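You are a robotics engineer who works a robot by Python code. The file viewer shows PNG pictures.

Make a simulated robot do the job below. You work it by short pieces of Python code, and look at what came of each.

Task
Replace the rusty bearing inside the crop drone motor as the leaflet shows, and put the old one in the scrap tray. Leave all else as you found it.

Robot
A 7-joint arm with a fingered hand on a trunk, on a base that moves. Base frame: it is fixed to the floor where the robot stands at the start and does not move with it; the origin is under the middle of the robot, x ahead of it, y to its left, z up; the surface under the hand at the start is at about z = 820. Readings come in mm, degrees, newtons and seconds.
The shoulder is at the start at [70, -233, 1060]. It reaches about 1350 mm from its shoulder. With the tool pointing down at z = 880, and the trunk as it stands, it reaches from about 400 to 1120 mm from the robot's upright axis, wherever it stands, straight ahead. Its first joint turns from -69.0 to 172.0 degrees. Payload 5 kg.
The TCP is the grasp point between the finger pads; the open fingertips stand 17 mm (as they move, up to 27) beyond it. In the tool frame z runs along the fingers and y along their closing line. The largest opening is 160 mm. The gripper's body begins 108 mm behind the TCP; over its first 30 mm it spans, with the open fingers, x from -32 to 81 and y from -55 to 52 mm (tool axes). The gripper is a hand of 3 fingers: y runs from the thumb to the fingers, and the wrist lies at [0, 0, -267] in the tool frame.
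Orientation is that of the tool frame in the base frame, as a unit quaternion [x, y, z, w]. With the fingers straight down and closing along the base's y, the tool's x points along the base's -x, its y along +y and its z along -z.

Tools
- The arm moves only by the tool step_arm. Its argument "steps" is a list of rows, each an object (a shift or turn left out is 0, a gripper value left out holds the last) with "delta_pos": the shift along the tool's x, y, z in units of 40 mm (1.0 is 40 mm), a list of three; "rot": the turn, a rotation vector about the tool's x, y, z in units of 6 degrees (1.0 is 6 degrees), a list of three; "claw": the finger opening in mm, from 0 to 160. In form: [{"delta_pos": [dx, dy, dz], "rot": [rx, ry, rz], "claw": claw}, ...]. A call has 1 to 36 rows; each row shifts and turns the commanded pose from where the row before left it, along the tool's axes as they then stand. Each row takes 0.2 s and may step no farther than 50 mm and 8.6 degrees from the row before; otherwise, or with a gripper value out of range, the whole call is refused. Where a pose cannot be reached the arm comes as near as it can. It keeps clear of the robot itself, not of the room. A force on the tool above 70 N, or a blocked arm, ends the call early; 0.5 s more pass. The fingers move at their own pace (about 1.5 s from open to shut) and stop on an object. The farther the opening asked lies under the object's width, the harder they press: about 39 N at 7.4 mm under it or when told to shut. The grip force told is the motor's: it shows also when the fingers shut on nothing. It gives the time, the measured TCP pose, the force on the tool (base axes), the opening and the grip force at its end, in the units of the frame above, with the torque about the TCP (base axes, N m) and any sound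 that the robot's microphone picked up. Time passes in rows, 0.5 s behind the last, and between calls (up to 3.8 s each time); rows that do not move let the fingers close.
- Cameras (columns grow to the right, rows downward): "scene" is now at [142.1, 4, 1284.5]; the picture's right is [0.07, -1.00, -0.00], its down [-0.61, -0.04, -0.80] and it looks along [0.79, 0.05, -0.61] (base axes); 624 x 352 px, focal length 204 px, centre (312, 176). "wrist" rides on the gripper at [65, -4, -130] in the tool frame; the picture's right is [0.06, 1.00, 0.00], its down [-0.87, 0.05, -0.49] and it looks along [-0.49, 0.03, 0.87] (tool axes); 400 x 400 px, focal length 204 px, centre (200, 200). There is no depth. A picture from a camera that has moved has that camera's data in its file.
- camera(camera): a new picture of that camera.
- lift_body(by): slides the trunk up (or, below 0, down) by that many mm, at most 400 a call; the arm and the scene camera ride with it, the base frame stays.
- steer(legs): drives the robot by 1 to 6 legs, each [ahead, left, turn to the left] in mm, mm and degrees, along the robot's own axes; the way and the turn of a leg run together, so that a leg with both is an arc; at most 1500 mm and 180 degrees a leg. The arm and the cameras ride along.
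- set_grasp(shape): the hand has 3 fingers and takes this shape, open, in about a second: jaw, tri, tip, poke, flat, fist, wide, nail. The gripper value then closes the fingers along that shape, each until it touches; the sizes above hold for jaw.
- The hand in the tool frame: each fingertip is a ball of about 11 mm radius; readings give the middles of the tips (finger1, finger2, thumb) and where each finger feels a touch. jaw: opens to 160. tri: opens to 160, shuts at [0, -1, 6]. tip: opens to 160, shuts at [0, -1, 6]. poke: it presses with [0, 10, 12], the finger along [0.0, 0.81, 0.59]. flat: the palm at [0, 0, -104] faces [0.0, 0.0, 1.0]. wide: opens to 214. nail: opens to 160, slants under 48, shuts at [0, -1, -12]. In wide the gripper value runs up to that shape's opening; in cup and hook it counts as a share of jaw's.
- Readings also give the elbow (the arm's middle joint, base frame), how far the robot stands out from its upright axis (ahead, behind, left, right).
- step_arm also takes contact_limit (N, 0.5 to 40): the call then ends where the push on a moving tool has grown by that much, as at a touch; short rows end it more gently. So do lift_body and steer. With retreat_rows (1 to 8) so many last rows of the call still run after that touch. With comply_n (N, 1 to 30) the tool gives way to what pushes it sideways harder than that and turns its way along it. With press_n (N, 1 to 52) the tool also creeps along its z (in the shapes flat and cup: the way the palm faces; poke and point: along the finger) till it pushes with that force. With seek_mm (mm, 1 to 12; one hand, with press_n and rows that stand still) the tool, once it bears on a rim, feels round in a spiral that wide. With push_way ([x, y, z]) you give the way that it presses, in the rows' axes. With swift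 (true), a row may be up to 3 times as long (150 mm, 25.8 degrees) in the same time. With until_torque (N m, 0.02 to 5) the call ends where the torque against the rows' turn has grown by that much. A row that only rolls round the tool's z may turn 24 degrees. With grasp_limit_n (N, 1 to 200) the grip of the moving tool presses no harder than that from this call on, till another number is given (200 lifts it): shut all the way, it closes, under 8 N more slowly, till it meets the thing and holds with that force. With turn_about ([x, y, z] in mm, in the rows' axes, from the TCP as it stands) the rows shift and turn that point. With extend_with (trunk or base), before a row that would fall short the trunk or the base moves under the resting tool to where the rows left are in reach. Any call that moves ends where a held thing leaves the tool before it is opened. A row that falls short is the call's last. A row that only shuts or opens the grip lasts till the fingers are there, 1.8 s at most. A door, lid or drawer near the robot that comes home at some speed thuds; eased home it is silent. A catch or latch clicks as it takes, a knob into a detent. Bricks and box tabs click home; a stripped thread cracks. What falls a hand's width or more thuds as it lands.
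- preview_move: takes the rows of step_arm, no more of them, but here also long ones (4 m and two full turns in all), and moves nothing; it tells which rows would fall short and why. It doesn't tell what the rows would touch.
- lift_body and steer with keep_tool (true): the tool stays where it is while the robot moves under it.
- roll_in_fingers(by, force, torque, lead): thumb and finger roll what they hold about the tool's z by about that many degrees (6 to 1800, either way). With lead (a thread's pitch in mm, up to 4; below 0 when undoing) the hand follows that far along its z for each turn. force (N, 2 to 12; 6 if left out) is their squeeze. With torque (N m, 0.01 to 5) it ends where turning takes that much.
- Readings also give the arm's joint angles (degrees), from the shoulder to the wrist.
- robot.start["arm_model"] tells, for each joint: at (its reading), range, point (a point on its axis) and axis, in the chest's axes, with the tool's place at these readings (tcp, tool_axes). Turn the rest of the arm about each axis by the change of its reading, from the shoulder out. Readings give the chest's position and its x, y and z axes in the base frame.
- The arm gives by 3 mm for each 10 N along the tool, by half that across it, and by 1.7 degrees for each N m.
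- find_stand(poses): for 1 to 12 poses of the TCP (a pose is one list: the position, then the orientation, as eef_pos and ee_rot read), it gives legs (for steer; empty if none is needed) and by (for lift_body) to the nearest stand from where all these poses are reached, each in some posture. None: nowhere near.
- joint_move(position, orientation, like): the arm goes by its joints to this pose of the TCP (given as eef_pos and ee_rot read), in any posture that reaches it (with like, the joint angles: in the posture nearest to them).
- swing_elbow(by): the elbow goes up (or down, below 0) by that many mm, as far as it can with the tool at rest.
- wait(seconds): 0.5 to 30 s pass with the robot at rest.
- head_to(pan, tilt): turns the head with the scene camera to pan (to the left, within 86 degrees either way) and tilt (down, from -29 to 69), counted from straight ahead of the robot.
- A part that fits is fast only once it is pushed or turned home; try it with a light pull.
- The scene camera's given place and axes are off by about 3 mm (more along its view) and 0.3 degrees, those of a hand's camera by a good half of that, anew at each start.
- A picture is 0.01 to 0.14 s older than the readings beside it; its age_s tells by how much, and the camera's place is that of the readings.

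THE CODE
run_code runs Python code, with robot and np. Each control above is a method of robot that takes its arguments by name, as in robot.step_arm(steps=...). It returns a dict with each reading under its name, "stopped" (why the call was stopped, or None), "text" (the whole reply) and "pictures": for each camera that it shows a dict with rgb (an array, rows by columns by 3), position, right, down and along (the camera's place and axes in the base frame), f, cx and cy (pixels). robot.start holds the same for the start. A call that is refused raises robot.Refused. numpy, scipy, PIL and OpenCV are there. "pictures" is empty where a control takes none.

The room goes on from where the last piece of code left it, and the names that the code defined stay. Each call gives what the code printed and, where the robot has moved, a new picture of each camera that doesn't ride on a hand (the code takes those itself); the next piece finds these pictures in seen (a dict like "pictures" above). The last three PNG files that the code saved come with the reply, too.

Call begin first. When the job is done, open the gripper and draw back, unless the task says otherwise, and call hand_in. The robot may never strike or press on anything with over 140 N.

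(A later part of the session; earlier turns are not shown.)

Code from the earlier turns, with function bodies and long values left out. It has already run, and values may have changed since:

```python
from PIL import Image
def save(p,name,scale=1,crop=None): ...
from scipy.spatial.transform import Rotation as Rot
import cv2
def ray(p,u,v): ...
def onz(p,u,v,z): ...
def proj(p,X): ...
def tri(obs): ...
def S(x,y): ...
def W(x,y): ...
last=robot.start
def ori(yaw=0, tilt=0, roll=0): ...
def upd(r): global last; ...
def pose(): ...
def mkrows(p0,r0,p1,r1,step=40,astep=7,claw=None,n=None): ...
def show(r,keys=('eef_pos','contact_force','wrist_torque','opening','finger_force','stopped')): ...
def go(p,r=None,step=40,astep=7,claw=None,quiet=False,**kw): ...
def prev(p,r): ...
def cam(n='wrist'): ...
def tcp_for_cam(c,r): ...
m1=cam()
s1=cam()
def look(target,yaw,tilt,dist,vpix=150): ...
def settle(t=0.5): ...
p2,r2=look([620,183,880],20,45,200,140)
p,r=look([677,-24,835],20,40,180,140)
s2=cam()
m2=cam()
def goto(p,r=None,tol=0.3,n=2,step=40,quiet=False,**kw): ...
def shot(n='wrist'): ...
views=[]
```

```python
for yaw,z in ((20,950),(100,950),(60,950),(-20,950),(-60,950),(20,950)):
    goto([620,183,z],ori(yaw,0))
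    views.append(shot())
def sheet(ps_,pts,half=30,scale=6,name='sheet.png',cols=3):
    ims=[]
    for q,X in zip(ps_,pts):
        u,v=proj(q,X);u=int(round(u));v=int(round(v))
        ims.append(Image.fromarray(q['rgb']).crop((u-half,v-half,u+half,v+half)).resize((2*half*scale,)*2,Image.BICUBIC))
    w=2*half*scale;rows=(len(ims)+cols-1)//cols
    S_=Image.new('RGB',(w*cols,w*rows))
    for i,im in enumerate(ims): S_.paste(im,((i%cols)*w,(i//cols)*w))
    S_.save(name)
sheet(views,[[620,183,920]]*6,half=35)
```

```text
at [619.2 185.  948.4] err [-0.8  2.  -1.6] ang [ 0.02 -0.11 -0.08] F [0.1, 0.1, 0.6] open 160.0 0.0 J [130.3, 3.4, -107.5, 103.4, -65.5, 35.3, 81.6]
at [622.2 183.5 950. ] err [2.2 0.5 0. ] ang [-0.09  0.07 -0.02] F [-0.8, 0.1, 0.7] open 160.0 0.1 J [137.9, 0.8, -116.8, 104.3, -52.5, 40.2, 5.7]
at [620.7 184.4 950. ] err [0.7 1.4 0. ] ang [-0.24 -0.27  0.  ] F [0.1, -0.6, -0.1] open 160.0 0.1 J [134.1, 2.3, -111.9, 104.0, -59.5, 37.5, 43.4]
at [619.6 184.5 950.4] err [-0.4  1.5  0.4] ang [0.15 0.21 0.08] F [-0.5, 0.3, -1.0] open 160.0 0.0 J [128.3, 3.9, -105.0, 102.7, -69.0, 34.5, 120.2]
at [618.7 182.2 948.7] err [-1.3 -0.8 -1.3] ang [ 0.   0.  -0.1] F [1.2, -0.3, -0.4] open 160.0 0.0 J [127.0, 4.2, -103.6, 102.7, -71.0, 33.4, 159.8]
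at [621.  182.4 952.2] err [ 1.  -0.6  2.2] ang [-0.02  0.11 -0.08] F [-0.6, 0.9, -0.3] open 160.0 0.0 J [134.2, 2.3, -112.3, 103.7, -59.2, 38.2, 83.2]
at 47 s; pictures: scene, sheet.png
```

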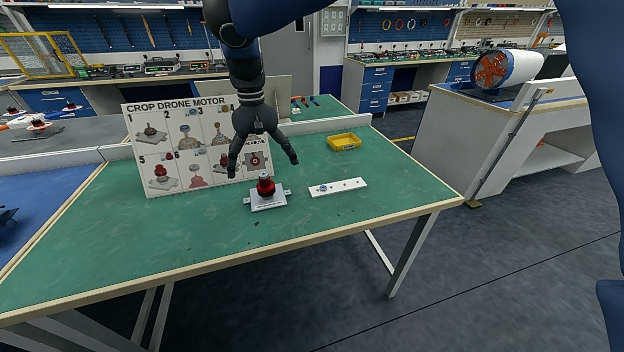

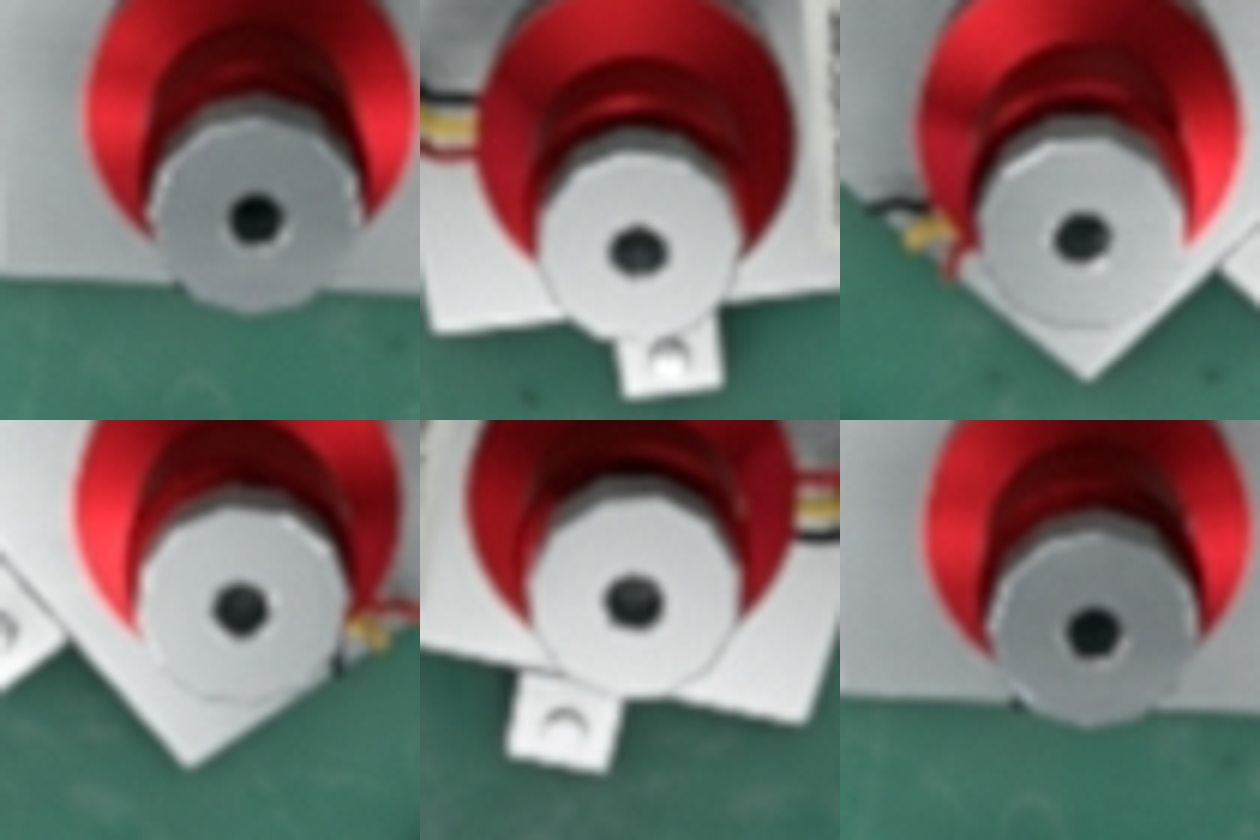

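```python
def dark_center(q,X,rad=8,thr=0.5):
    u,v=proj(q,X); g=q['rgb'].astype(float).mean(2)
    for it in range(4):
        yy,xx=np.mgrid[0:400,0:400]; m=(xx+.5-u)**2+(yy+.5-v)**2<(rad+ (4 if it==0 else 0))**2
        lo=g[m].min();hi=np.percentile(g[m],85)
        w=np.clip((lo+(hi-lo)*0.7-g)/((hi-lo)*0.4),0,1)*m
        u=(w*(xx+.5)).sum()/w.sum();v=(w*(yy+.5)).sum()/w.sum()
    return u,v
obs=[(q,*dark_center(q,[617,186,920])) for q in views]
print([np.round(o[1:],2) for o in obs]); print(tri(obs))
def rel(d,n=1,rot=(0,0,0),claw=None,**kw):
    p0,r0=pose()
    rows=mkrows(p0,r0,p0+np.array(d,float),Rot.from_rotvec(np.radians(rot))*r0,n=n,claw=claw)
    return upd(robot.step_arm(steps=rows,**kw))
for i in range(3):
    r=settle(1); q=shot(); print(r['eef_pos'],np.round(dark_center(q,[617,186,920]),2),r['chest position'])
for d in ([-1,0,0],[-1,0,0],[1,0,0],[1,0,0],[0,1,0],[0,1,0],[0,-1,0],[0,-1,0],[0,0,-1],[0,0,-1],[0,0,2]):
    r=rel(d); a=r['eef_pos']; r=settle(1); q=shot(); c=dark_center(q,[617,186,920]); print(d,a,r['eef_pos'],np.round(c,2),onz(q,*c,920))
```

```text
[array([203.62, 175.42]), array([201.43, 179.9 ]), array([203.33, 178.61]), array([202.21, 172.68]), array([201.74, 170.48]), array([205.29, 174.39])]
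(array([617.34, 188.13, 922.5 ]), [array([-1. , -0.4]), array([0.5, 0.2]), array([0. , 0.3]), array([ 0. , -0.4]), array([ 0.3, -0.5]), array([-0.2,  0.7])])
[621.0, 182.4, 952.2] [205.3  174.43] [4.7, -1.1, 1060.1]
[621.0, 182.4, 952.2] [205.28 174.43] [4.7, -1.1, 1060.1]
[621.0, 182.4, 952.2] [205.31 174.41] [4.7, -1.1, 1060.1]
[-1, 0, 0] [619.4, 183.3, 952.0] [619.5, 183.3, 952.1] [204.95 175.46] [616.71 187.27 920.  ]
[-1, 0, 0] [619.6, 183.4, 951.5] [619.6, 183.3, 951.5] [204.56 176.55] [619.44 189.15 920.  ]
[1, 0, 0] [618.9, 182.6, 951.9] [618.9, 182.7, 951.9] [204.96 175.56] [617.14 187.61 920.  ]
[1, 0, 0] [621.5, 183.2, 951.1] [621.4, 183.2, 951.1] [205.29 175.04] [618.42 188.32 920.  ]
[0, 1, 0] [621.3, 183.3, 950.3] [621.3, 183.3, 950.3] [204.23 174.73] [619.58 186.99 920.  ]
[0, 1, 0] [620.3, 184.4, 951.4] [620.3, 184.3, 951.3] [203.17 174.41] [619.17 187.22 920.  ]
[0, -1, 0] [619.2, 183.9, 951.9] [619.2, 184.0, 951.8] [204.23 174.39] [618.02 187.4  920.  ]
[0, -1, 0] [619.8, 182.2, 950.8] [619.7, 182.3, 950.9] [205.37 175.28] [618.75 189.67 920.  ]
[0, 0, -1] [620.3, 183.0, 949.2] [620.3, 183.0, 949.3] [205.46 175.75] [618.98 187.43 920.  ]
[0, 0, -1] [619.9, 182.9, 949.6] [619.9, 182.8, 949.7] [204.39 175.82] [619.38 188.29 920.  ]
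[0, 0, 2] [620.0, 182.9, 949.7] [620.1, 182.9, 949.6] [204.26 175.03] [618.17 188.46 920.  ]
at 66 s; pictures: scene
```

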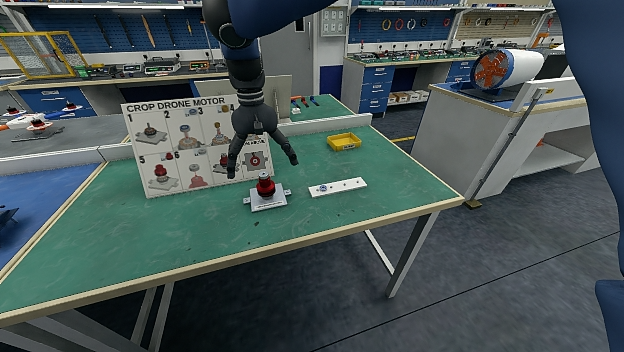

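```python
# nominal camera in tool
cs=[];Rs=[]
for q in views:
    cs.append(q['R'].inv().apply(q['position']-q['tcp']))
    Rs.append(q['R'].inv()*Rot.from_matrix(np.c_[q['right'],q['down'],q['along']]))
CT=np.mean(cs,0);CRt=Rot.concatenate(Rs).mean()
print(CT,np.std(cs,0),CRt.as_matrix().T)
class St: pass
st=St(); st.p=np.array([620.4,182.8,951.2]); st.r=ori(20,0); st.vp=0.05; st.vr=0.005
def fuse(res,gain=True):
    p=np.array(res['eef_pos']);r=Rot.from_quat(res['ee_rot'])
    k=st.vp/(st.vp+0.5); st.p=st.p+k*(p-st.p); st.vp*=1-k
    k=st.vr/(st.vr+0.015); st.r=Rot.from_rotvec(k*(r*st.r.inv()).as_rotvec())*st.r; st.vr*=1-k
def reset(res=None):
    res=res or last
    st.p=np.array(res['eef_pos'],float);st.r=Rot.from_quat(res['ee_rot']);st.vp=0.5;st.vr=0.015
def brief(res,tag=''):
    t=[l for l in res['text'].split('\n') if not l.startswith(('time_s','eef_pos','ee_rot','contact_force','wrist_torque','opening','finger_force','shape','joint angles','elbow','joints allow','trunk travel','robot x','stands out','chest','head pan','fingertips'))]
    print(tag,'est',st.p,'read',res['eef_pos'],'F',res['contact_force'],'T',res['wrist_torque'],'open',res['opening'],'grip',res['finger_force'],'|',' ; '.join(t))
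def mv(p=None,r=None,d=None,step=40,n=None,claw=None,still=2,quiet=False,fz=True,**kw):
    if p is None: p=st.p+(np.array(d,float) if d is not None else 0)
    p=np.array(p,float)
    if r is None: r=st.r
    dist=np.linalg.norm(p-st.p); ang=np.degrees((r*st.r.inv()).magnitude())
    rows=mkrows(st.p,st.r,p,r,step,7,claw,n)+[{'delta_pos':[0,0,0]}]*still
    for i in range(0,len(rows),36):
        res=upd(robot.step_arm(steps=rows[i:i+36],**kw))
        if res['stopped']: break
    if res['stopped'] or 'press_n' in kw or 'comply_n' in kw or np.linalg.norm(np.array(res['eef_pos'])-p)>6:
        if not res['stopped'] and 'press_n' not in kw and 'comply_n' not in kw: print('!! far from target',p)
        reset(res)
    else:
        st.p=p;st.r=r; st.vp+=1e-3+(dist*0.002)**2+(ang*0.004)**2; st.vr+=1e-5+(dist*0.0002)**2+(ang*0.001)**2
        if fz and (dist>0.5 or ang>0.3): fuse(res)
    if not quiet: brief(res)
    return res
def grip(c,n=1,**kw):
    res=upd(robot.step_arm(steps=[{'claw':c}]*n+[{'delta_pos':[0,0,0]}]*2,**kw)); brief(res,'grip'); print('   tips',res['fingertips']); return res
CAL=np.zeros(6)
def setcam(q,cal=None):
    cal=CAL if cal is None else cal
    q['position']=q['tcp']+q['R'].apply(CT+cal[:3])
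    M=(q['R']*Rot.from_rotvec(np.radians(cal[3:]))*CRt).as_matrix()
    q['right'],q['down'],q['along']=M[:,0],M[:,1],M[:,2]
    return q
def shot(n=1):
    q=dict(cam('wrist'))
    if n>1: q['rgb']=np.mean([q['rgb']]+[cam('wrist')['rgb'] for i in range(n-1)],0).round().astype(np.uint8)
    q['read']=pose(); q['tcp']=st.p.copy(); q['R']=st.r
    return setcam(q)
mv([617.5,188,990],ori(20,0))
ims=[]
for sh in ('tip','nail','tri'):
    r=upd(robot.set_grasp(shape=sh)); print(sh,r['fingertips'],r['opening'])
    for c in (45,28,14):
        grip(c)
        if c==28: ims.append(shot())
Image.fromarray(np.hstack([q['rgb'] for q in ims])).resize((1800,600),Image.LANCZOS).save('sh.png')
```

```text
[  66.26   -2.81 -130.89] [1.05 0.68 0.46] [[ 0.06  1.   -0.  ]
 [-0.87  0.05 -0.49]
 [-0.49  0.03  0.87]]
 est [617.45 188.05 990.  ] read [617.0, 188.5, 990.0] F [-0.8, 1.3, 0.6] T [0.03, 0.01, 0.01] open 160.0 grip 0.0 | mean force: [-0.48, -0.07, 0.65]
tip [[15.8, 90.9, 5.7], [-14.9, 89.5, 5.9], [-0.1, -91.8, 5.4]] 160.0
grip est [617.45 188.05 990.  ] read [616.9, 188.5, 989.9] F [-0.8, -0.3, 0.0] T [-0.01, 0.02, 0.02] open 44.0 grip 0.1 | mean force: [-0.1, -0.07, 0.06]
   tips [[15.0, 31.6, 6.6], [-14.9, 31.9, 7.1], [-0.5, -33.8, 5.2]]
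grip est [617.45 188.05 990.  ] read [616.9, 188.5, 989.9] F [-0.4, -0.3, 0.2] T [0.02, 0.03, 0.02] open 26.8 grip 0.0 | mean force: [0.02, 0.08, 0.05]
   tips [[16.1, 24.0, 7.4], [-15.3, 23.6, 7.0], [-0.2, -26.2, 5.4]]
grip est [617.45 188.05 990.  ] read [616.9, 188.5, 989.9] F [0.1, -0.3, 0.7] T [-0.04, 0.02, 0.02] open 14.6 grip 0.1 | mean force: [-0.04, 0.11, 0.08]
   tips [[15.1, 17.2, 5.4], [-14.8, 16.6, 5.7], [0.2, -17.6, 4.1]]
nail [[15.1, 88.5, 6.7], [-15.1, 87.6, 7.2], [0.1, -89.2, 6.0]] 158.0
grip est [617.45 188.05 990.  ] read [616.9, 188.5, 989.9] F [0.7, 0.7, -0.3] T [0.0, -0.02, -0.01] open 42.9 grip 0.0 | mean force: [0.03, -0.01, -0.05]
   tips [[15.2, 32.6, -11.8], [-15.1, 32.8, -12.3], [-0.6, -33.7, -13.0]]
grip est [617.45 188.05 990.  ] read [616.9, 188.5, 989.9] F [0.4, 0.9, 0.4] T [0.02, -0.05, 0.0] open 26.8 grip 0.1 | mean force: [-0.09, 0.15, -0.15]
   tips [[15.0, 24.2, -10.7], [-15.0, 24.4, -11.0], [0.1, -25.2, -12.8]]
grip est [617.45 188.05 990.  ] read [616.9, 188.5, 989.9] F [0.7, 0.1, 0.5] T [0.0, 0.02, 0.01] open 13.8 grip 0.1 | mean force: [-0.16, 0.03, -0.05]
   tips [[15.4, 17.4, -12.2], [-15.4, 16.8, -11.8], [-0.9, -18.7, -14.2]]
tri [[14.6, 89.2, 6.3], [-14.9, 88.7, 6.9], [0.1, -88.0, 6.1]] 150.1
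grip est [617.45 188.05 990.  ] read [616.9, 188.5, 989.9] F [0.0, 0.6, 0.0] T [-0.01, -0.03, 0.05] open 46.3 grip 0.1 | mean force: [0.0, -0.05, 0.01]
   tips [[15.4, 33.2, 6.1], [-14.3, 32.8, 5.8], [1.0, -34.3, 3.6]]
grip est [617.45 188.05 990.  ] read [616.9, 188.5, 989.9] F [0.3, 0.5, -0.3] T [-0.01, 0.01, -0.02] open 26.6 grip 0.1 | mean force: [-0.24, 0.02, -0.18]
   tips [[15.2, 23.5, 6.1], [-14.9, 24.4, 6.6], [-0.1, -24.5, 4.6]]
grip est [617.45 188.05 990.  ] read [616.9, 188.5, 989.9] F [0.8, 0.3, -0.4] T [0.01, -0.02, 0.0] open 12.9 grip 0.1 | mean force: [0.04, 0.08, -0.15]
   tips [[15.0, 17.5, 6.1], [-15.2, 16.6, 5.4], [-0.2, -18.4, 5.3]]
at 87 s; pictures: scene, sh.png
```

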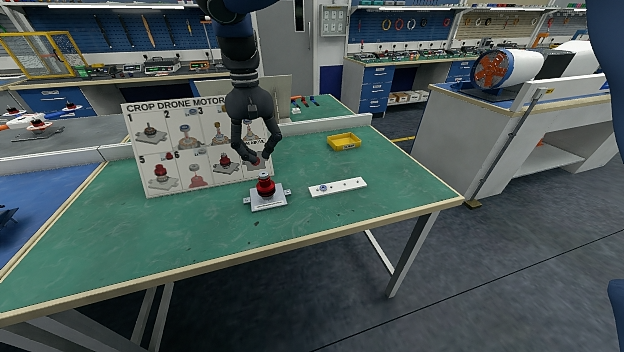

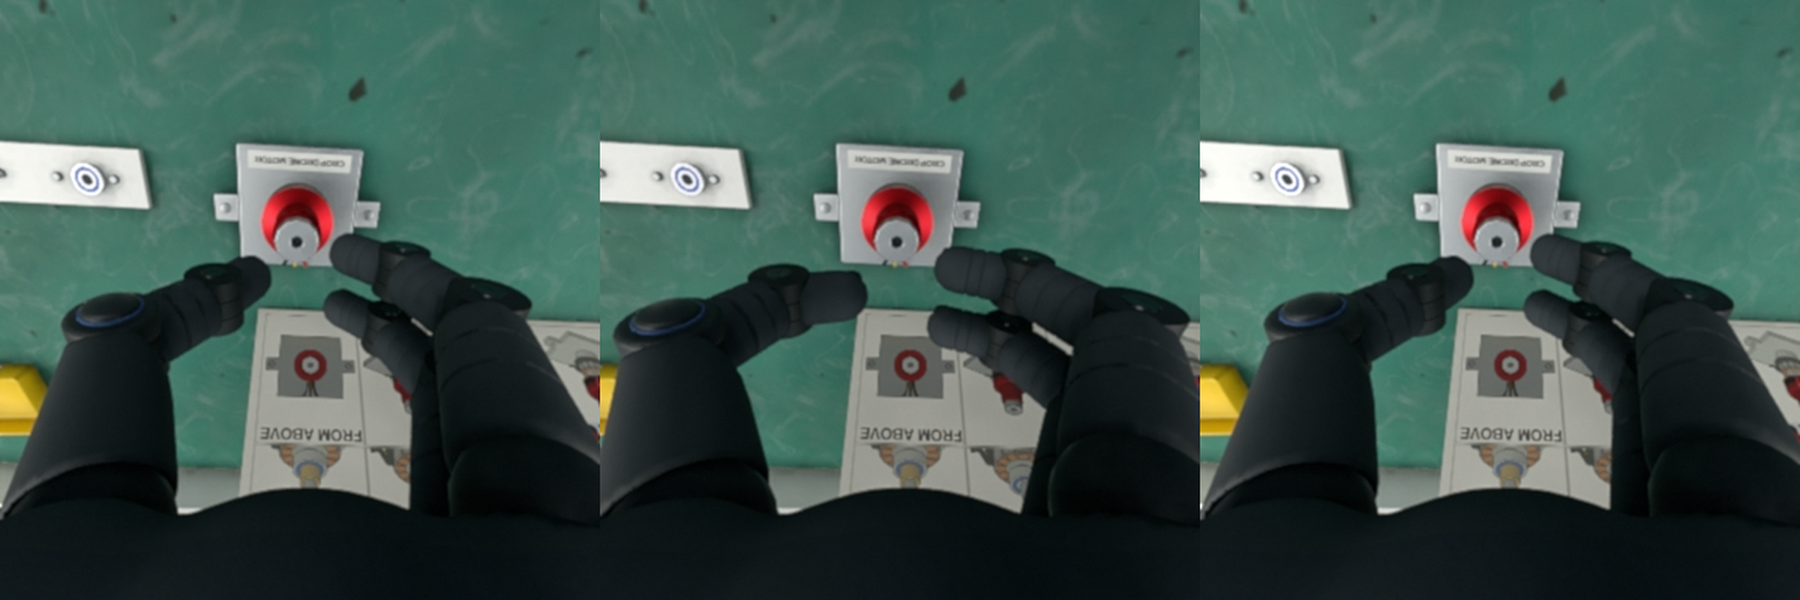

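```python
upd(robot.set_grasp(shape='tip')); 
CT=np.array([65.3,-3.6,-130.2])
cv_=[]
M0=np.array([617.5,188,922.])
for yaw,tilt,z,dx,dy in ((20,0,990,0,0),(20,0,930,0,0),(-50,0,930,0,0),(-50,0,990,0,0),(20,0,960,30,0),(90,0,990,0,0),(90,0,930,0,0),(150,0,935,0,0),(60,0,935,0,0),(20,0,935,0,-35),(20,0,935,0,35),(20,30,940,0,0),(20,0,935,0,0)):
    mv([617.5+dx,188+dy,z],ori(yaw,tilt),still=3)
    cv_.append(shot())
sheet(cv_[:12],[M0]*12,half=30,scale=5,cols=4)
```

```text
est [617.5 188.  990. ] read [616.9, 188.5, 989.9] F [-0.5, 0.6, 0.2] T [-0.02, -0.02, 0.0] open 158.9 grip 0.1 | mean force: [0.04, 0.03, -0.13]
 est [617.4  187.84 930.1 ] read [616.7, 186.7, 930.8] F [-0.5, -0.3, 0.5] T [0.02, 0.01, 0.01] open 158.9 grip 0.1 | mean force: [0.31, -0.06, -0.46]
 est [617.7  188.3  929.83] read [618.4, 189.4, 929.2] F [0.0, -0.3, 0.3] T [0.01, -0.03, 0.03] open 158.9 grip 0.0 | mean force: [-0.14, 0.09, -0.1]
 est [617.44 187.54 990.16] read [617.2, 185.7, 990.8] F [0.2, 0.5, -0.2] T [-0.05, -0.01, 0.0] open 158.9 grip 0.1 | mean force: [-0.17, -0.27, 0.46]
 est [647.31 187.76 960.41] read [646.8, 187.1, 961.5] F [0.1, 0.4, -0.2] T [0.03, 0.02, -0.01] open 158.9 grip 0.0 | mean force: [-0.05, 0.37, 0.21]
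 est [617.47 187.82 989.48] read [617.4, 187.4, 988.3] F [-0.1, -0.1, -0.9] T [-0.03, 0.0, 0.0] open 158.9 grip 0.0 | mean force: [-0.21, 0.32, 0.05]
 est [617.35 188.03 929.57] read [616.9, 188.1, 928.3] F [0.3, -0.3, -1.0] T [0.0, 0.04, 0.0] open 158.9 grip 0.1 | mean force: [0.2, 0.04, -0.32]
 est [617.8  188.19 935.13] read [618.6, 188.7, 935.5] F [0.3, 0.5, 0.0] T [-0.01, 0.02, 0.01] open 158.9 grip 0.0 | mean force: [-0.12, 0.01, 0.04]
 est [617.71 188.14 935.21] read [618.1, 188.4, 935.6] F [0.5, 0.4, 1.1] T [0.0, 0.0, -0.02] open 158.9 grip 0.1 | mean force: [0.01, 0.0, 0.21]
 est [617.47 152.68 935.03] read [617.4, 151.9, 935.1] F [-0.8, 0.1, 1.0] T [0.0, -0.03, -0.02] open 158.9 grip 0.0 | mean force: [-0.19, -0.61, 0.24]
 est [617.43 223.12 935.2 ] read [617.2, 223.5, 935.8] F [0.3, -0.4, -0.1] T [-0.04, 0.01, 0.04] open 158.9 grip 0.0 | mean force: [-0.01, 0.58, 0.0]
 est [617.39 187.96 940.36] read [617.0, 187.8, 941.6] F [-0.6, 0.0, 0.0] T [-0.01, -0.03, 0.02] open 158.9 grip 0.0 | mean force: [0.31, 0.09, 0.38]
 est [617.36 187.92 935.24] read [616.8, 187.6, 936.2] F [-0.2, 0.7, 0.3] T [-0.01, -0.04, 0.0] open 158.9 grip 0.1 | mean force: [-0.2, -0.08, 0.05]
at 113 s; pictures: scene, sheet.png
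```

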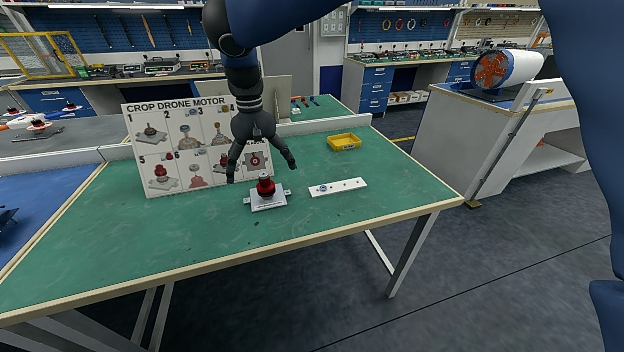

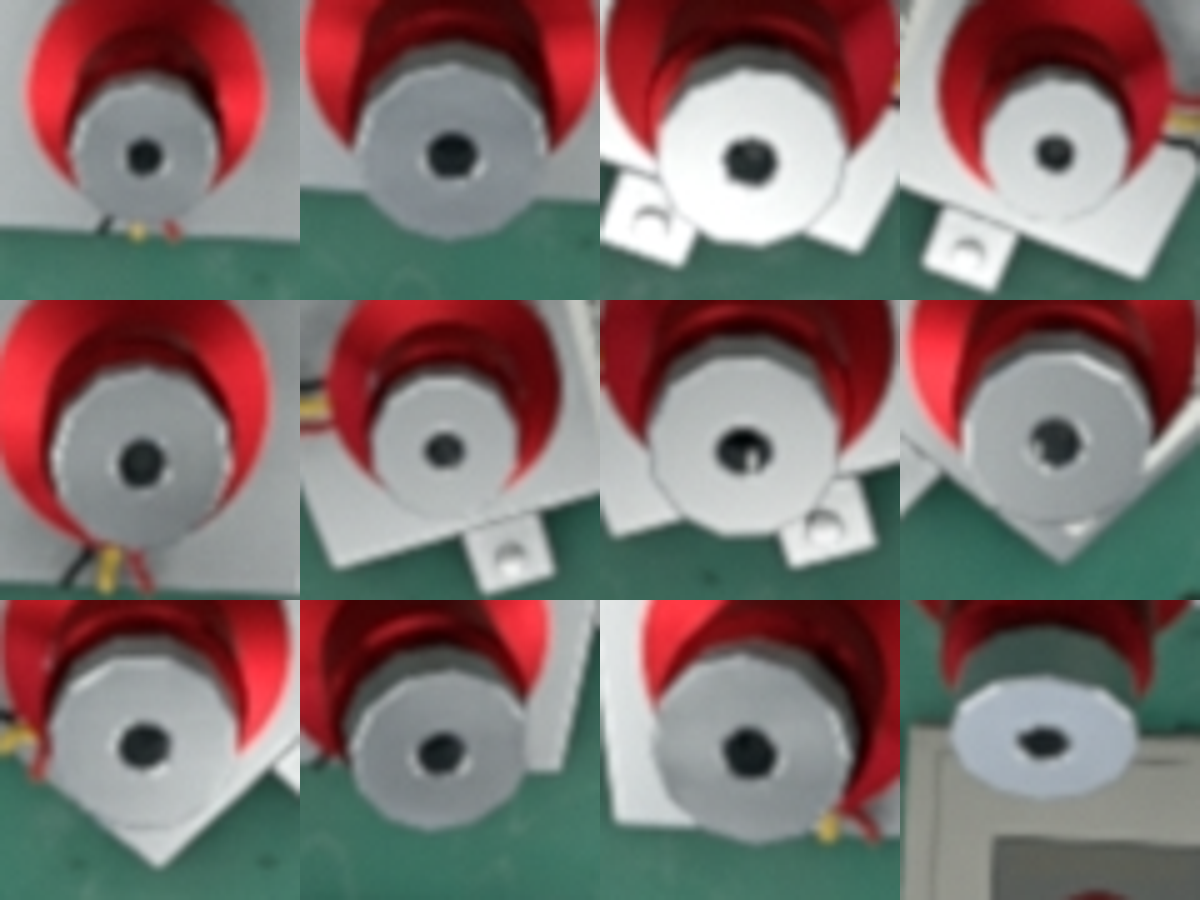

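```python
from scipy.optimize import least_squares
uv=[dark_center(q,M0,rad=7) for q in cv_]
def resid(x):
    out=[]
    for q,c in zip(cv_,uv):
        setcam(q,x[3:]); out+=list((proj(q,x[:3])-c)/0.4)
    return np.r_[out,x[3:6]/1.7,x[6:]/0.2]
sol=least_squares(resid,np.r_[M0,np.zeros(6)]); print(sol.x); print(resid(sol.x)[:-6].reshape(-1,2)*0.4)
print(np.sqrt(np.diag(np.linalg.inv(sol.jac.T@sol.jac))))
CAL=sol.x[3:].copy(); MT=sol.x[:3].copy()
for q in cv_: setcam(q)
from PIL import ImageDraw
def overlay(q,circles,center,half=50,scale=10,name=None,flip=False):
    u,v=proj(q,center);u=int(round(u));v=int(round(v))
    im=Image.fromarray(q['rgb']).crop((u-half,v-half,u+half,v+half)).resize((2*half*scale,)*2,Image.BICUBIC)
    dr=ImageDraw.Draw(im)
    for c in circles:
        C,rad=c[0],c[1]; col=c[2] if len(c)>2 else 'yellow'
        for a in np.linspace(0,2*np.pi,48,endpoint=False):
            x,y=(proj(q,np.array(C)+[rad*np.cos(a),rad*np.sin(a),0])-[u-half,v-half])*scale
            dr.ellipse((x-1.2,y-1.2,x+1.2,y+1.2),fill=col)
    if flip: im=im.rotate(180)
    if name: im.save(name)
    return im
def ax(z): return np.array([MT[0],MT[1],z])
T=MT[2]
overlay(cv_[11],[(ax(T),14),(ax(T-10),14),(ax(T-16),17,'cyan'),(ax(T-41),17,'cyan'),(ax(T-47),29),(ax(T-70),29),(ax(828),20,'lime')],ax(880),half=70,scale=8,name='o.png',flip=True)
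```

```text
[618.78 187.11 918.1    1.39  -0.69  -0.21  -0.02   0.12  -0.07]
[[ 0.46 -0.63]
 [-1.3   0.  ]
 [ 0.47 -0.5 ]
 [-0.72  1.32]
 [ 0.25 -1.03]
 [ 0.38 -0.68]
 [ 0.45 -0.85]
 [-1.08  0.27]
 [ 0.03  0.4 ]
 [ 0.04 -0.02]
 [ 0.56  0.49]
 [ 0.12 -0.02]
 [ 0.33  1.18]]
[0.13 0.13 0.72 0.59 0.48 0.9  0.15 0.16 0.17]
at 113 s; pictures: o.png
```

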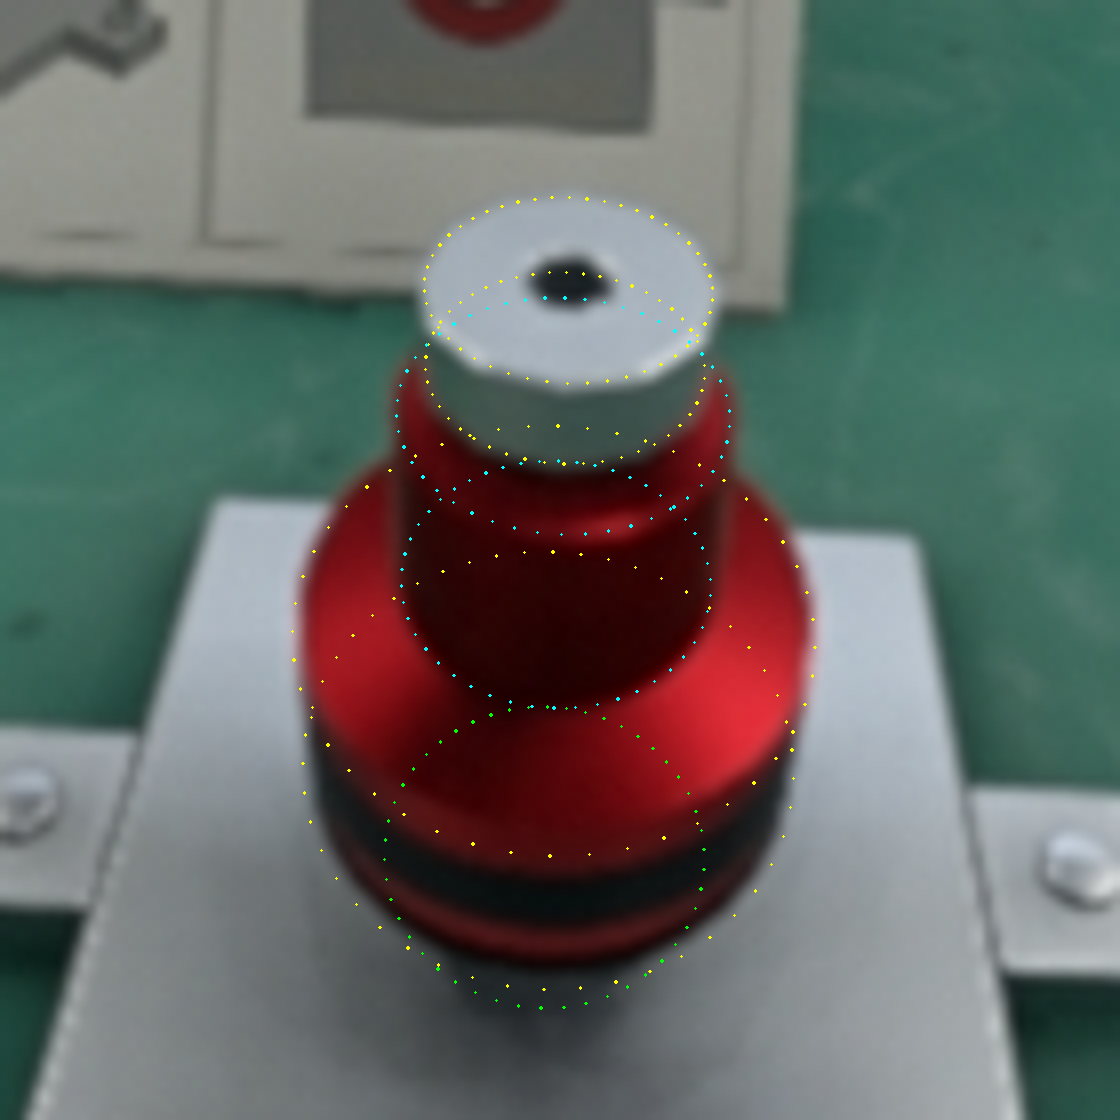

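```python
def mv(p=None,r=None,d=None,step=40,n=None,claw=None,still=2,quiet=False,fz=True,**kw):
    if p is None: p=st.p+(np.array(d,float) if d is not None else 0)
    p=np.array(p,float)
    if r is None: r=st.r
    dist=np.linalg.norm(p-st.p); ang=np.degrees((r*st.r.inv()).magnitude())
    rows=mkrows(st.p,st.r,p,r,step,7,claw,n)+[{'delta_pos':[0,0,0]}]*still
    for i in range(0,len(rows),36):
        res=upd(robot.step_arm(steps=rows[i:i+36],**kw))
        if res['stopped']: break
    if res['stopped'] or 'press_n' in kw or 'comply_n' in kw or np.linalg.norm(np.array(res['eef_pos'])-p)>6:
        if not res['stopped'] and 'press_n' not in kw and 'comply_n' not in kw: print('!! far from target',p)
        reset(res)
    else:
        st.p=p;st.r=r; st.vp+=2e-4+(dist*0.0005)**2+(ang*0.001)**2; st.vr+=1e-6+(dist*0.00005)**2+(ang*0.0003)**2
        if fz and (dist>0.5 or ang>0.3): fuse(res)
    if not quiet: brief(res)
    return res
YAW=20; RY=ori(YAW,0)
TX=RY.apply([1,0,0]);TY=RY.apply([0,1,0])
mv(ax(950)+6*TY,RY)
grip(10)
mv(ax(942)+6*TY)
res=mv(d=[0,0,-14],step=1,contact_limit=1.5)
print(res['text'])
```

```text
est [616.74 193.09 950.12] read [616.8, 194.8, 950.7] F [-0.3, -0.3, 0.3] T [-0.01, 0.0, 0.02] open 158.9 grip 0.0 | mean force: [-0.34, 0.28, 0.52]
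grip est [616.74 193.09 950.12] read [616.6, 194.7, 950.9] F [-0.1, 0.0, -0.5] T [0.02, -0.01, -0.01] open 9.9 grip 0.0 | mean force: [0.02, 0.06, -0.07]
   tips [[14.7, 15.2, 6.3], [-15.0, 14.7, 6.2], [0.2, -16.7, 6.1]]
 est [616.83 192.72 941.94] read [617.4, 192.6, 941.6] F [0.4, 0.9, -0.1] T [-0.01, 0.04, 0.01] open 9.8 grip 0.0 | mean force: [0.09, -0.26, -0.04]
 est [617.  193.3 940. ] read [617.0, 193.3, 940.0] F [0.1, -0.2, -0.8] T [-0.02, -0.02, 0.02] open 10.0 grip 0.0 | stopped in row 4: the force on the tool changed by as much as was asked; the commanded pose now lies on the row's line, as far along as the tool got
time_s: 118.9
eef_pos: [617.0, 193.3, 940.0]
ee_rot: [-0.176, 0.984, 0.0, -0.001]
contact_force: [0.1, -0.2, -0.8]
wrist_torque: [-0.02, -0.02, 0.02]
opening: 10.0
finger_force: 0.0
shape: tip
fingertips: [[15.6, 16.0, 6.0], [-14.9, 16.0, 6.0], [0.2, -16.7, 6.1]]
joint angles: [133.3, 1.3, -111.8, 103.6, -59.2, 37.0, 83.9]
elbow: [490.2, -209.0, 1433.7]
joints allow a turn about the tool's z of: [90.0, -230.0]
trunk travel left (down, up): [-451.0, 489.0]
robot x, y, heading: [-1.8, -1.6, -0.1]
stands out: [677.0, 280.0, 280.0, 315.0]
chest position: [5.0, -1.0, 1060.5]
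chest axes: [[1.0, 0.0, -0.0041], [0.0, 1.0, 0.0011], [0.0041, -0.0011, 1.0]]
head pan, tilt: [3.7, 37.1]
stopped in row 4: the force on the tool changed by as much as was asked; the commanded pose now lies on the row's line, as far along as the tool got
at 119 s; pictures: scene
```

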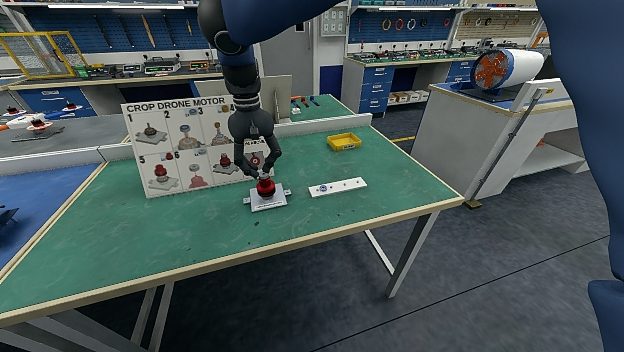

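```python
def mf(res):
    for k in res:
        if 'mean' in k: return np.array(res[k],float)
    return np.array(res['contact_force'],float)
def touches(res):
    return [l for l in res['text'].split('\n') if 'touch' in l or 'sound' in l or 'feel' in l]
def probe(dz=-0.7,nmax=15,fmax=2.0,still=4,f0=0):
    for i in range(nmax):
        res=mv(d=[0,0,dz],still=still,quiet=True); f=mf(res)
        print(np.round(st.p,1),res['eef_pos'],f,res['wrist_torque'],res['opening'],touches(res))
        if abs(f[2]-f0)>fmax or np.hypot(f[0],f[1])>max(4,fmax*1.5) or res['stopped']: break
    return res
res=probe(); print(res.keys())
```

```text
[617.1 193.  939.7] [617.2, 192.7, 940.0] [0.24 0.49 1.45] [-0.04, -0.02, 0.02] 10.4 ['touch: [-, -, [0.4, -18.1, 17.4]]']
[617.3 193.  939.4] [617.6, 193.0, 940.4] [-1.43  0.4   3.37] [-0.04, 0.03, -0.07] 9.5 ['touch: [-, -, [0.3, -19.0, 19.4]]']
dict_keys(['stopped', 'text', 'time_s', 'eef_pos', 'ee_rot', 'contact_force', 'mean force', 'wrist_torque', 'opening', 'finger_force', 'shape', 'fingertips', 'touch', 'joint angles', 'elbow', "joints allow a turn about the tool's z of", 'trunk travel left (down, up)', 'robot x, y, heading', 'stands out', 'chest position', 'chest axes', 'head pan, tilt', 'pictures'])
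at 121 s; pictures: scene
```

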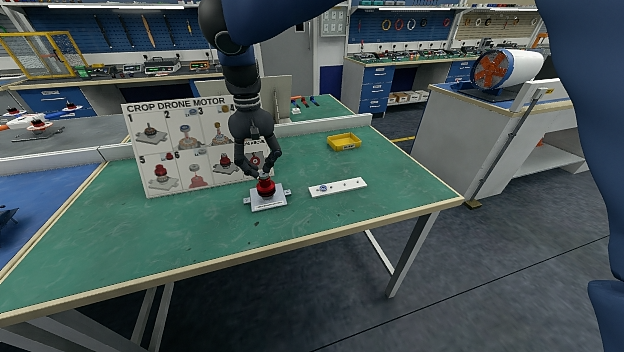

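```python
mv(d=[0,0,12]); grip(50)
def resid(x,zs=0.5):
    out=[]
    for q,c in zip(cv_,uv):
        setcam(q,x[3:9]); out+=list((proj(q,x[:3])-c)/0.7)
    return np.r_[out,x[3:6]/1.7,x[6:9]/0.2,(x[2]-922)/zs]
sol=least_squares(resid,np.r_[M0,np.zeros(6)]); print(sol.x); print((resid(sol.x)[:-7].reshape(-1,2)*0.7).T)
CAL=sol.x[3:].copy(); MT=sol.x[:3].copy()
for q in cv_: setcam(q)
# table-level checks with raw views
def raw(q):
    q=dict(q); R_=Rot.from_matrix(np.c_[q['right'],q['down'],q['along']])*CRt.inv(); q['R']=R_; q['tcp']=q['position']-R_.apply(CT); return setcam(q)
S1,S2,M1,M2=raw(s1),raw(s2),raw(m1),raw(m2)
def s2p(x,y): return (340-x/5,210-y/5)
for n,a,b in [('peg1',(778,516),(396,345)),('peg2',(657,510),(682,364)),('peg3',(535,503),(972,383)),('peg4',(409,497),(1266,403)),('brg',(731,520),(513,331)),('c1',(852,457),(184,460)),('c2',(824,571),(309,277)),('c3',(357,548),(1332,343))]:
    print(n,tri([(S1,a[0]/3,a[1]/3),(S2,*s2p(*b))]))
```

```text
est [616.97 192.52 950.85] read [616.1, 191.1, 949.1] F [0.0, 0.0, -0.4] T [-0.01, -0.01, -0.04] open 11.2 grip 0.0 | mean force: [-0.57, 0.1, 0.4]
grip est [616.97 192.52 950.85] read [616.1, 191.1, 949.0] F [-0.5, -0.8, 0.2] T [0.02, 0.0, -0.01] open 50.0 grip 0.0 | mean force: [-0.22, -0.19, 0.35]
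   tips [[15.2, 34.8, 6.3], [-15.6, 35.4, 7.5], [0.1, -36.4, 4.4]]
[618.78 187.13 921.39   0.76  -0.56  -2.05  -0.01   0.09  -0.03]
[[ 0.49 -1.29  0.48 -0.69  0.38  0.39  0.41 -1.11  0.03  0.44  0.13  0.01
   0.35]
 [-0.88 -0.03 -0.56  1.05 -1.51 -0.92 -0.88  0.18  0.34  0.05  0.29  1.57
   1.11]]
peg1 (array([656.01,  23.37, 834.69]), [array([0.1, 0. ]), array([-0.2, -0. ])])
peg2 (array([673.41, -22.09, 834.43]), [array([0.2, 0. ]), array([-0.3, -0.1])])
peg3 (array([690.18, -67.88, 834.83]), [array([0.1, 0. ]), array([-0.1, -0. ])])
peg4 (array([ 708.06, -114.14,  834.36]), [array([0.1, 0.1]), array([-0.2, -0.1])])
brg (array([664.26,   5.58, 838.03]), [array([0., 0.]), array([-0.1, -0. ])])
c1 (array([624.68,  38.31, 830.09]), [array([-0.3,  0. ]), array([0.4, 0.1])])
c2 (array([671.06,  56.88, 829.5 ]), [array([-0.3, -0. ]), array([0.4, 0.1])])
c3 (array([ 740.69, -129.16,  829.94]), [array([-0.2, -0.1]), array([0.3, 0.1])])
at 123 s; pictures: scene
```

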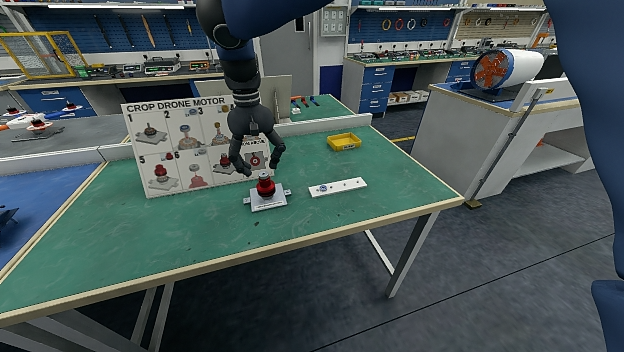

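```python
mv(ax(940)-1.7*TY,RY)
grip(42)
mv(ax(923.5)-1.7*TY,RY,step=5,still=3)
q0=shot(2)
T=MT[2]
a=overlay(q0,[(ax(T),14.7),(ax(T-10),14.7,'cyan')],ax(T),half=50,scale=7)
res=grip(0,grasp_limit_n=10); print(touches(res))
res=mv(d=[0,0,0],still=5)
q1=shot(2)
b=overlay(q1,[(ax(T),14.7)],ax(T),half=50,scale=7)
Image.fromarray(np.hstack([a,b])).save('o.png')
print(dark_center(q0,MT,7),dark_center(q1,MT,7),proj(q0,MT))
```

```text
est [619.25 185.47 939.68] read [618.8, 185.2, 938.4] F [-0.9, 0.1, 0.6] T [-0.03, 0.01, 0.02] open 50.0 grip 0.1 | mean force: [0.33, -0.34, -0.51]
grip est [619.25 185.47 939.68] read [619.1, 184.9, 938.3] F [0.5, -0.7, 0.3] T [0.06, 0.02, 0.0] open 41.1 grip 0.0 | mean force: [0.09, 0.01, -0.22]
   tips [[14.9, 31.3, 6.2], [-15.5, 31.1, 6.3], [0.0, -32.7, 5.2]]
 est [619.28 185.55 923.5 ] read [618.9, 185.6, 923.5] F [-1.0, 0.3, 0.2] T [-0.01, -0.01, -0.01] open 41.2 grip 0.1 | mean force: [-0.32, -0.31, 0.09]
grip est [619.28 185.55 923.5 ] read [619.1, 185.2, 923.2] F [0.4, -1.9, -0.6] T [0.01, 0.0, 0.01] open 17.9 grip 10.1 | mean force: [0.06, -0.27, 0.1] ; touch: [[10.2, 12.3, 5.8], [-9.2, 12.6, 7.4], [-0.4, -10.9, 5.0]]
   tips [[15.3, 18.8, 6.5], [-15.4, 19.6, 6.1], [0.6, -21.4, 5.1]]
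['touch: [[10.2, 12.3, 5.8], [-9.2, 12.6, 7.4], [-0.4, -10.9, 5.0]]']
 est [619.28 185.55 923.5 ] read [619.1, 185.2, 923.2] F [-0.1, -2.6, 0.3] T [-0.06, 0.0, -0.02] open 17.9 grip 10.3 | mean force: [0.61, -1.79, 0.05] ; touch: [[9.8, 11.4, 6.6], [-8.5, 12.0, 6.0], [0.5, -12.1, 5.3]]
(np.float64(202.1689365841795), np.float64(188.22783283678888)) (np.float64(202.8122752362633), np.float64(188.3504432549971)) [201.97 188.85]
at 129 s; pictures: scene, o.png
```

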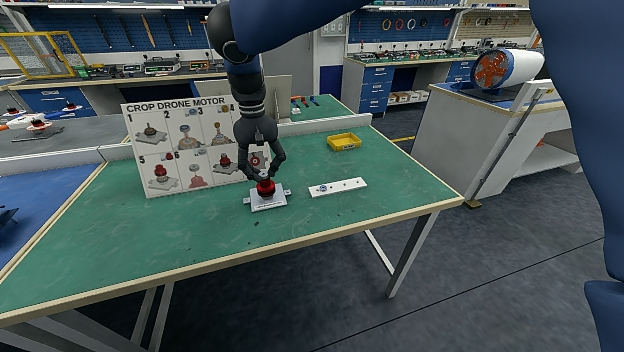

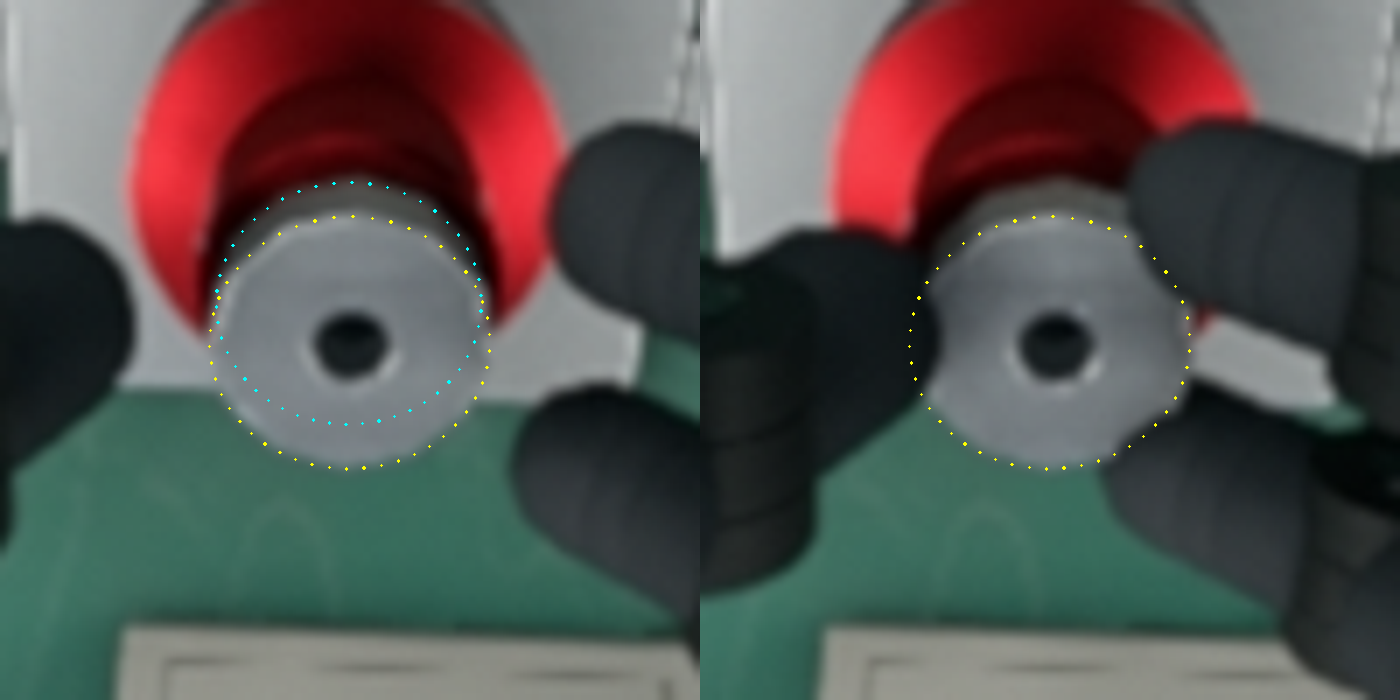

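```python
res=mv(d=-0.6*TY,still=4,fz=False)
res=probe(dz=1.0,nmax=6,fmax=4)
q2=shot(2)
b=overlay(q2,[(ax(T),14.7)],ax(T),half=50,scale=7,name='o.png')
```

```text
est [619.49 184.98 923.5 ] read [619.1, 185.1, 923.1] F [0.2, -0.6, -0.1] T [0.0, 0.01, -0.02] open 17.9 grip 9.9 | mean force: [0.24, -1.18, -0.31] ; touch: [[9.5, 11.2, 6.0], [-8.2, 12.7, 7.3], [0.2, -12.2, 4.8]]
[619.4 185.  924.4] [619.1, 185.1, 923.7] [ 0.31 -0.44 -4.1 ] [-0.01, -0.01, 0.04] 17.9 ['touch: [[10.0, 12.5, 6.5], [-9.4, 11.2, 6.3], [-0.5, -10.7, 4.9]]']
at 131 s; pictures: scene, o.png
```

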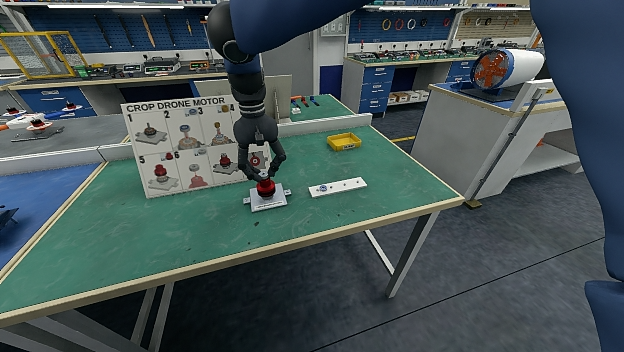

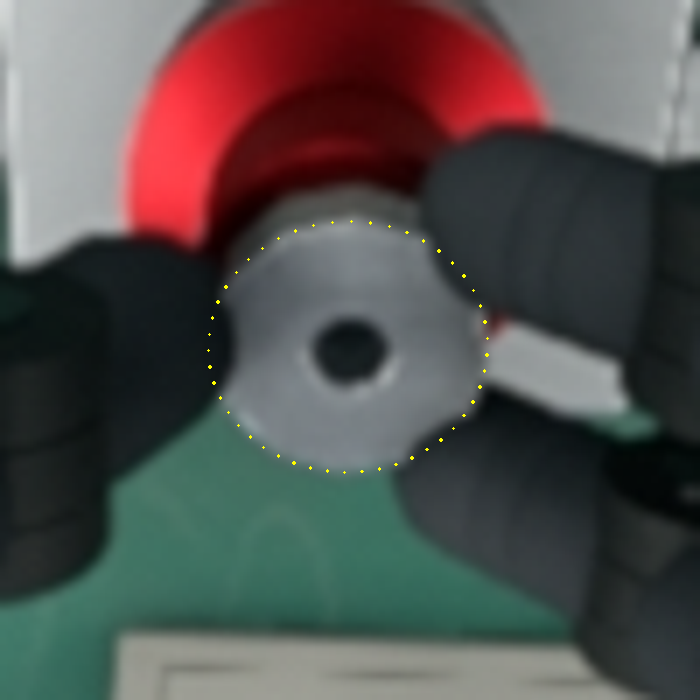

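```python
res=mv(d=[0,0,-0.9],still=4,fz=False)
def spin(deg,per=8,dz=0,off=(0,1.7,0),still=4,quiet=False,**kw):
    # deg>0: anticlockwise seen from above; about the point off (tool frame); dz: rise in all
    n=int(np.ceil(abs(deg)/per)); off=np.array(off,float)
    C=st.p+st.r.apply(off)
    rows=[];p=st.p.copy();r=st.r
    for i in range(1,n+1):
        r1=Rot.from_euler('z',deg*i/n,degrees=True)*st.r; p1=C+[0,0,dz*i/n]-r1.apply(off)
        rows+=mkrows(p,r,p1,r1,n=1); p,r=p1,r1
    res=upd(robot.step_arm(steps=rows+[{'delta_pos':[0,0,0]}]*still,**kw))
    if res['stopped'] or 'press_n' in kw: reset(res)
    else: st.p,st.r=p,r
    if not quiet: brief(res,'spin %.0f'%yaw_now())
    return res
def yaw_now(r=None):
    x=-(r or st.r).apply([1,0,0]); return np.degrees(np.arctan2(x[1],x[0]))
for i in range(4):
    res=spin(30,per=5,until_torque=0.3)
    if res['stopped']: break
q2=shot(2)
b=overlay(q2,[(ax(T),14.7)],ax(T),half=70,scale=6,name='o.png')
```

```text
est [619.43 185.   923.48] read [621.0, 184.8, 924.2] F [-0.3, 0.5, -0.1] T [0.0, 0.0, -0.01] open 17.9 grip 10.2 | mean force: [0.43, -0.09, 0.17] ; touch: [[9.5, 12.0, 6.3], [-9.9, 13.2, 6.7], [0.2, -10.5, 5.4]]
spin 50 est [620.16 185.5  923.48] read [620.2, 185.7, 923.8] F [5.3, -0.2, 0.1] T [0.03, -0.05, -0.22] open 17.0 grip 9.8 | mean force: [4.94, 0.12, 0.27] ; touch: [[9.9, 11.3, 6.5], [-9.1, 11.7, 5.3], [-0.8, -11.3, 3.8]]
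spin 80 est [620.53 186.3  923.48] read [619.2, 186.8, 924.2] F [6.4, 4.8, -0.3] T [0.04, -0.02, 0.06] open 17.7 grip 10.0 | mean force: [5.57, 4.4, 0.31] ; touch: [[8.5, 12.7, 5.7], [-10.9, 9.2, 6.2], [2.3, -12.5, 5.2]]
spin 110 est [620.45 187.18 923.48] read [619.7, 187.2, 924.7] F [3.7, 3.3, 1.0] T [-0.01, -0.01, -0.24] open 17.3 grip 10.2 | mean force: [4.32, 3.46, 0.16] ; touch: [[10.1, 11.0, 5.8], [-8.9, 12.0, 5.6], [-2.8, -11.7, 4.4]]
spin 140 est [619.95 187.9  923.48] read [620.0, 189.1, 926.1] F [3.5, 4.8, -0.4] T [0.05, -0.03, -0.05] open 16.5 grip 10.0 | mean force: [3.07, 4.56, -0.07] ; touch: [[10.7, 9.9, 6.2], [-8.4, 12.4, 6.5], [-1.4, -11.1, 5.2]]
at 143 s; pictures: scene, o.png
```

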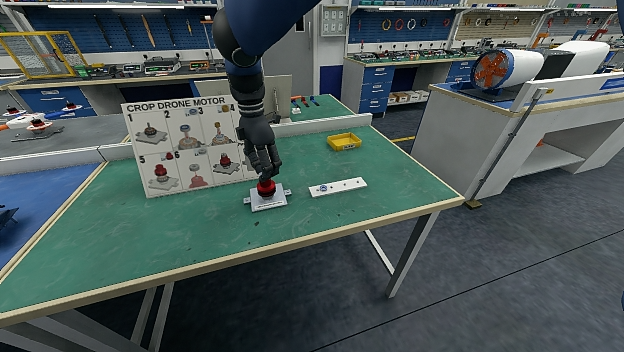

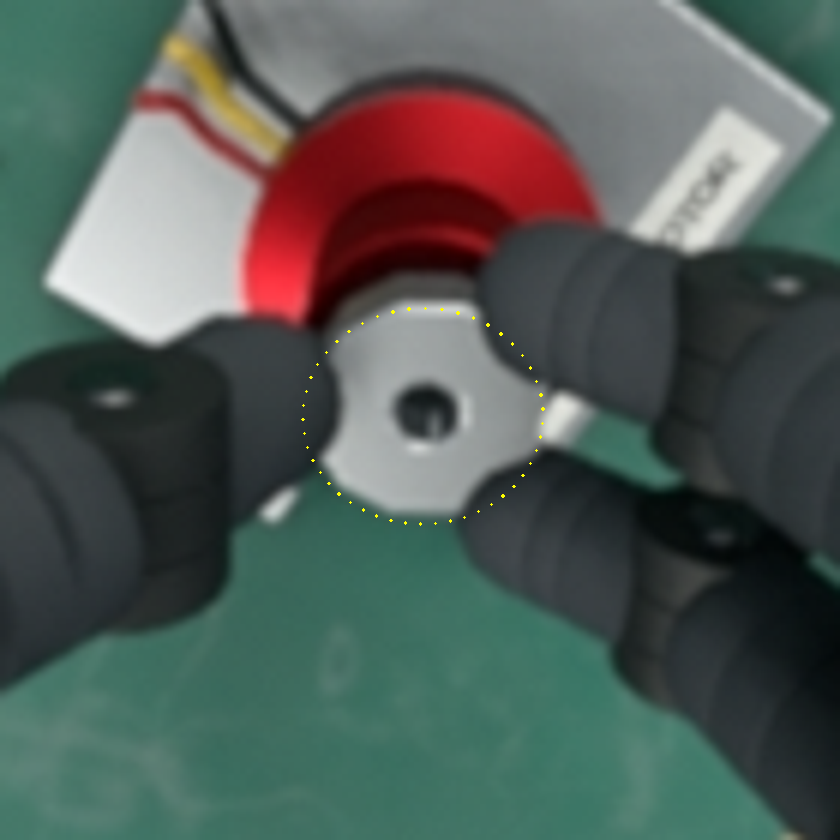

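```python
grip(42)
mv(ax(923.5)-2.2*TY,RY,still=3)
q3=shot(3)
def topview(q,C,half=25,s=12):
    # rectified view on the horizontal plane through C; up = base +x, left = base +y
    g=(np.arange(2*half*s)+.5)/s-half
    X=np.stack([C[0]-g[:,None]+0*g[None,:],C[1]-g[None,:]+0*g[:,None],np.full((len(g),len(g)),C[2])],-1)
    d=X-q['position'];z=d@q['along']
    u=q['cx']+q['f']*(d@q['right'])/z-.5;v=q['cy']+q['f']*(d@q['down'])/z-.5
    return cv2.remap(q['rgb'],u.astype(np.float32),v.astype(np.float32),cv2.INTER_CUBIC)
def gam(a,g=0.7): return (255*(a/255.)**g).astype(np.uint8)
Image.fromarray(gam(np.vstack([np.hstack([topview(q,MT) for q in (q0,q1)]),np.hstack([topview(q,MT) for q in (q2,q3)])]))).save('o.png')
```

```text
grip est [619.95 187.9  923.48] read [619.5, 188.6, 924.3] F [0.6, 0.5, 1.1] T [-0.01, 0.0, 0.01] open 41.6 grip 0.1 | mean force: [0.26, 0.35, 0.02]
   tips [[15.2, 30.9, 5.8], [-14.6, 32.2, 6.3], [-0.3, -32.6, 4.8]]
 est [619.5  184.78 923.51] read [619.3, 183.1, 923.6] F [-0.3, 0.5, 0.0] T [0.0, 0.01, -0.03] open 41.6 grip 0.1 | mean force: [0.03, -0.19, -0.01]
at 150 s; pictures: scene, o.png
```

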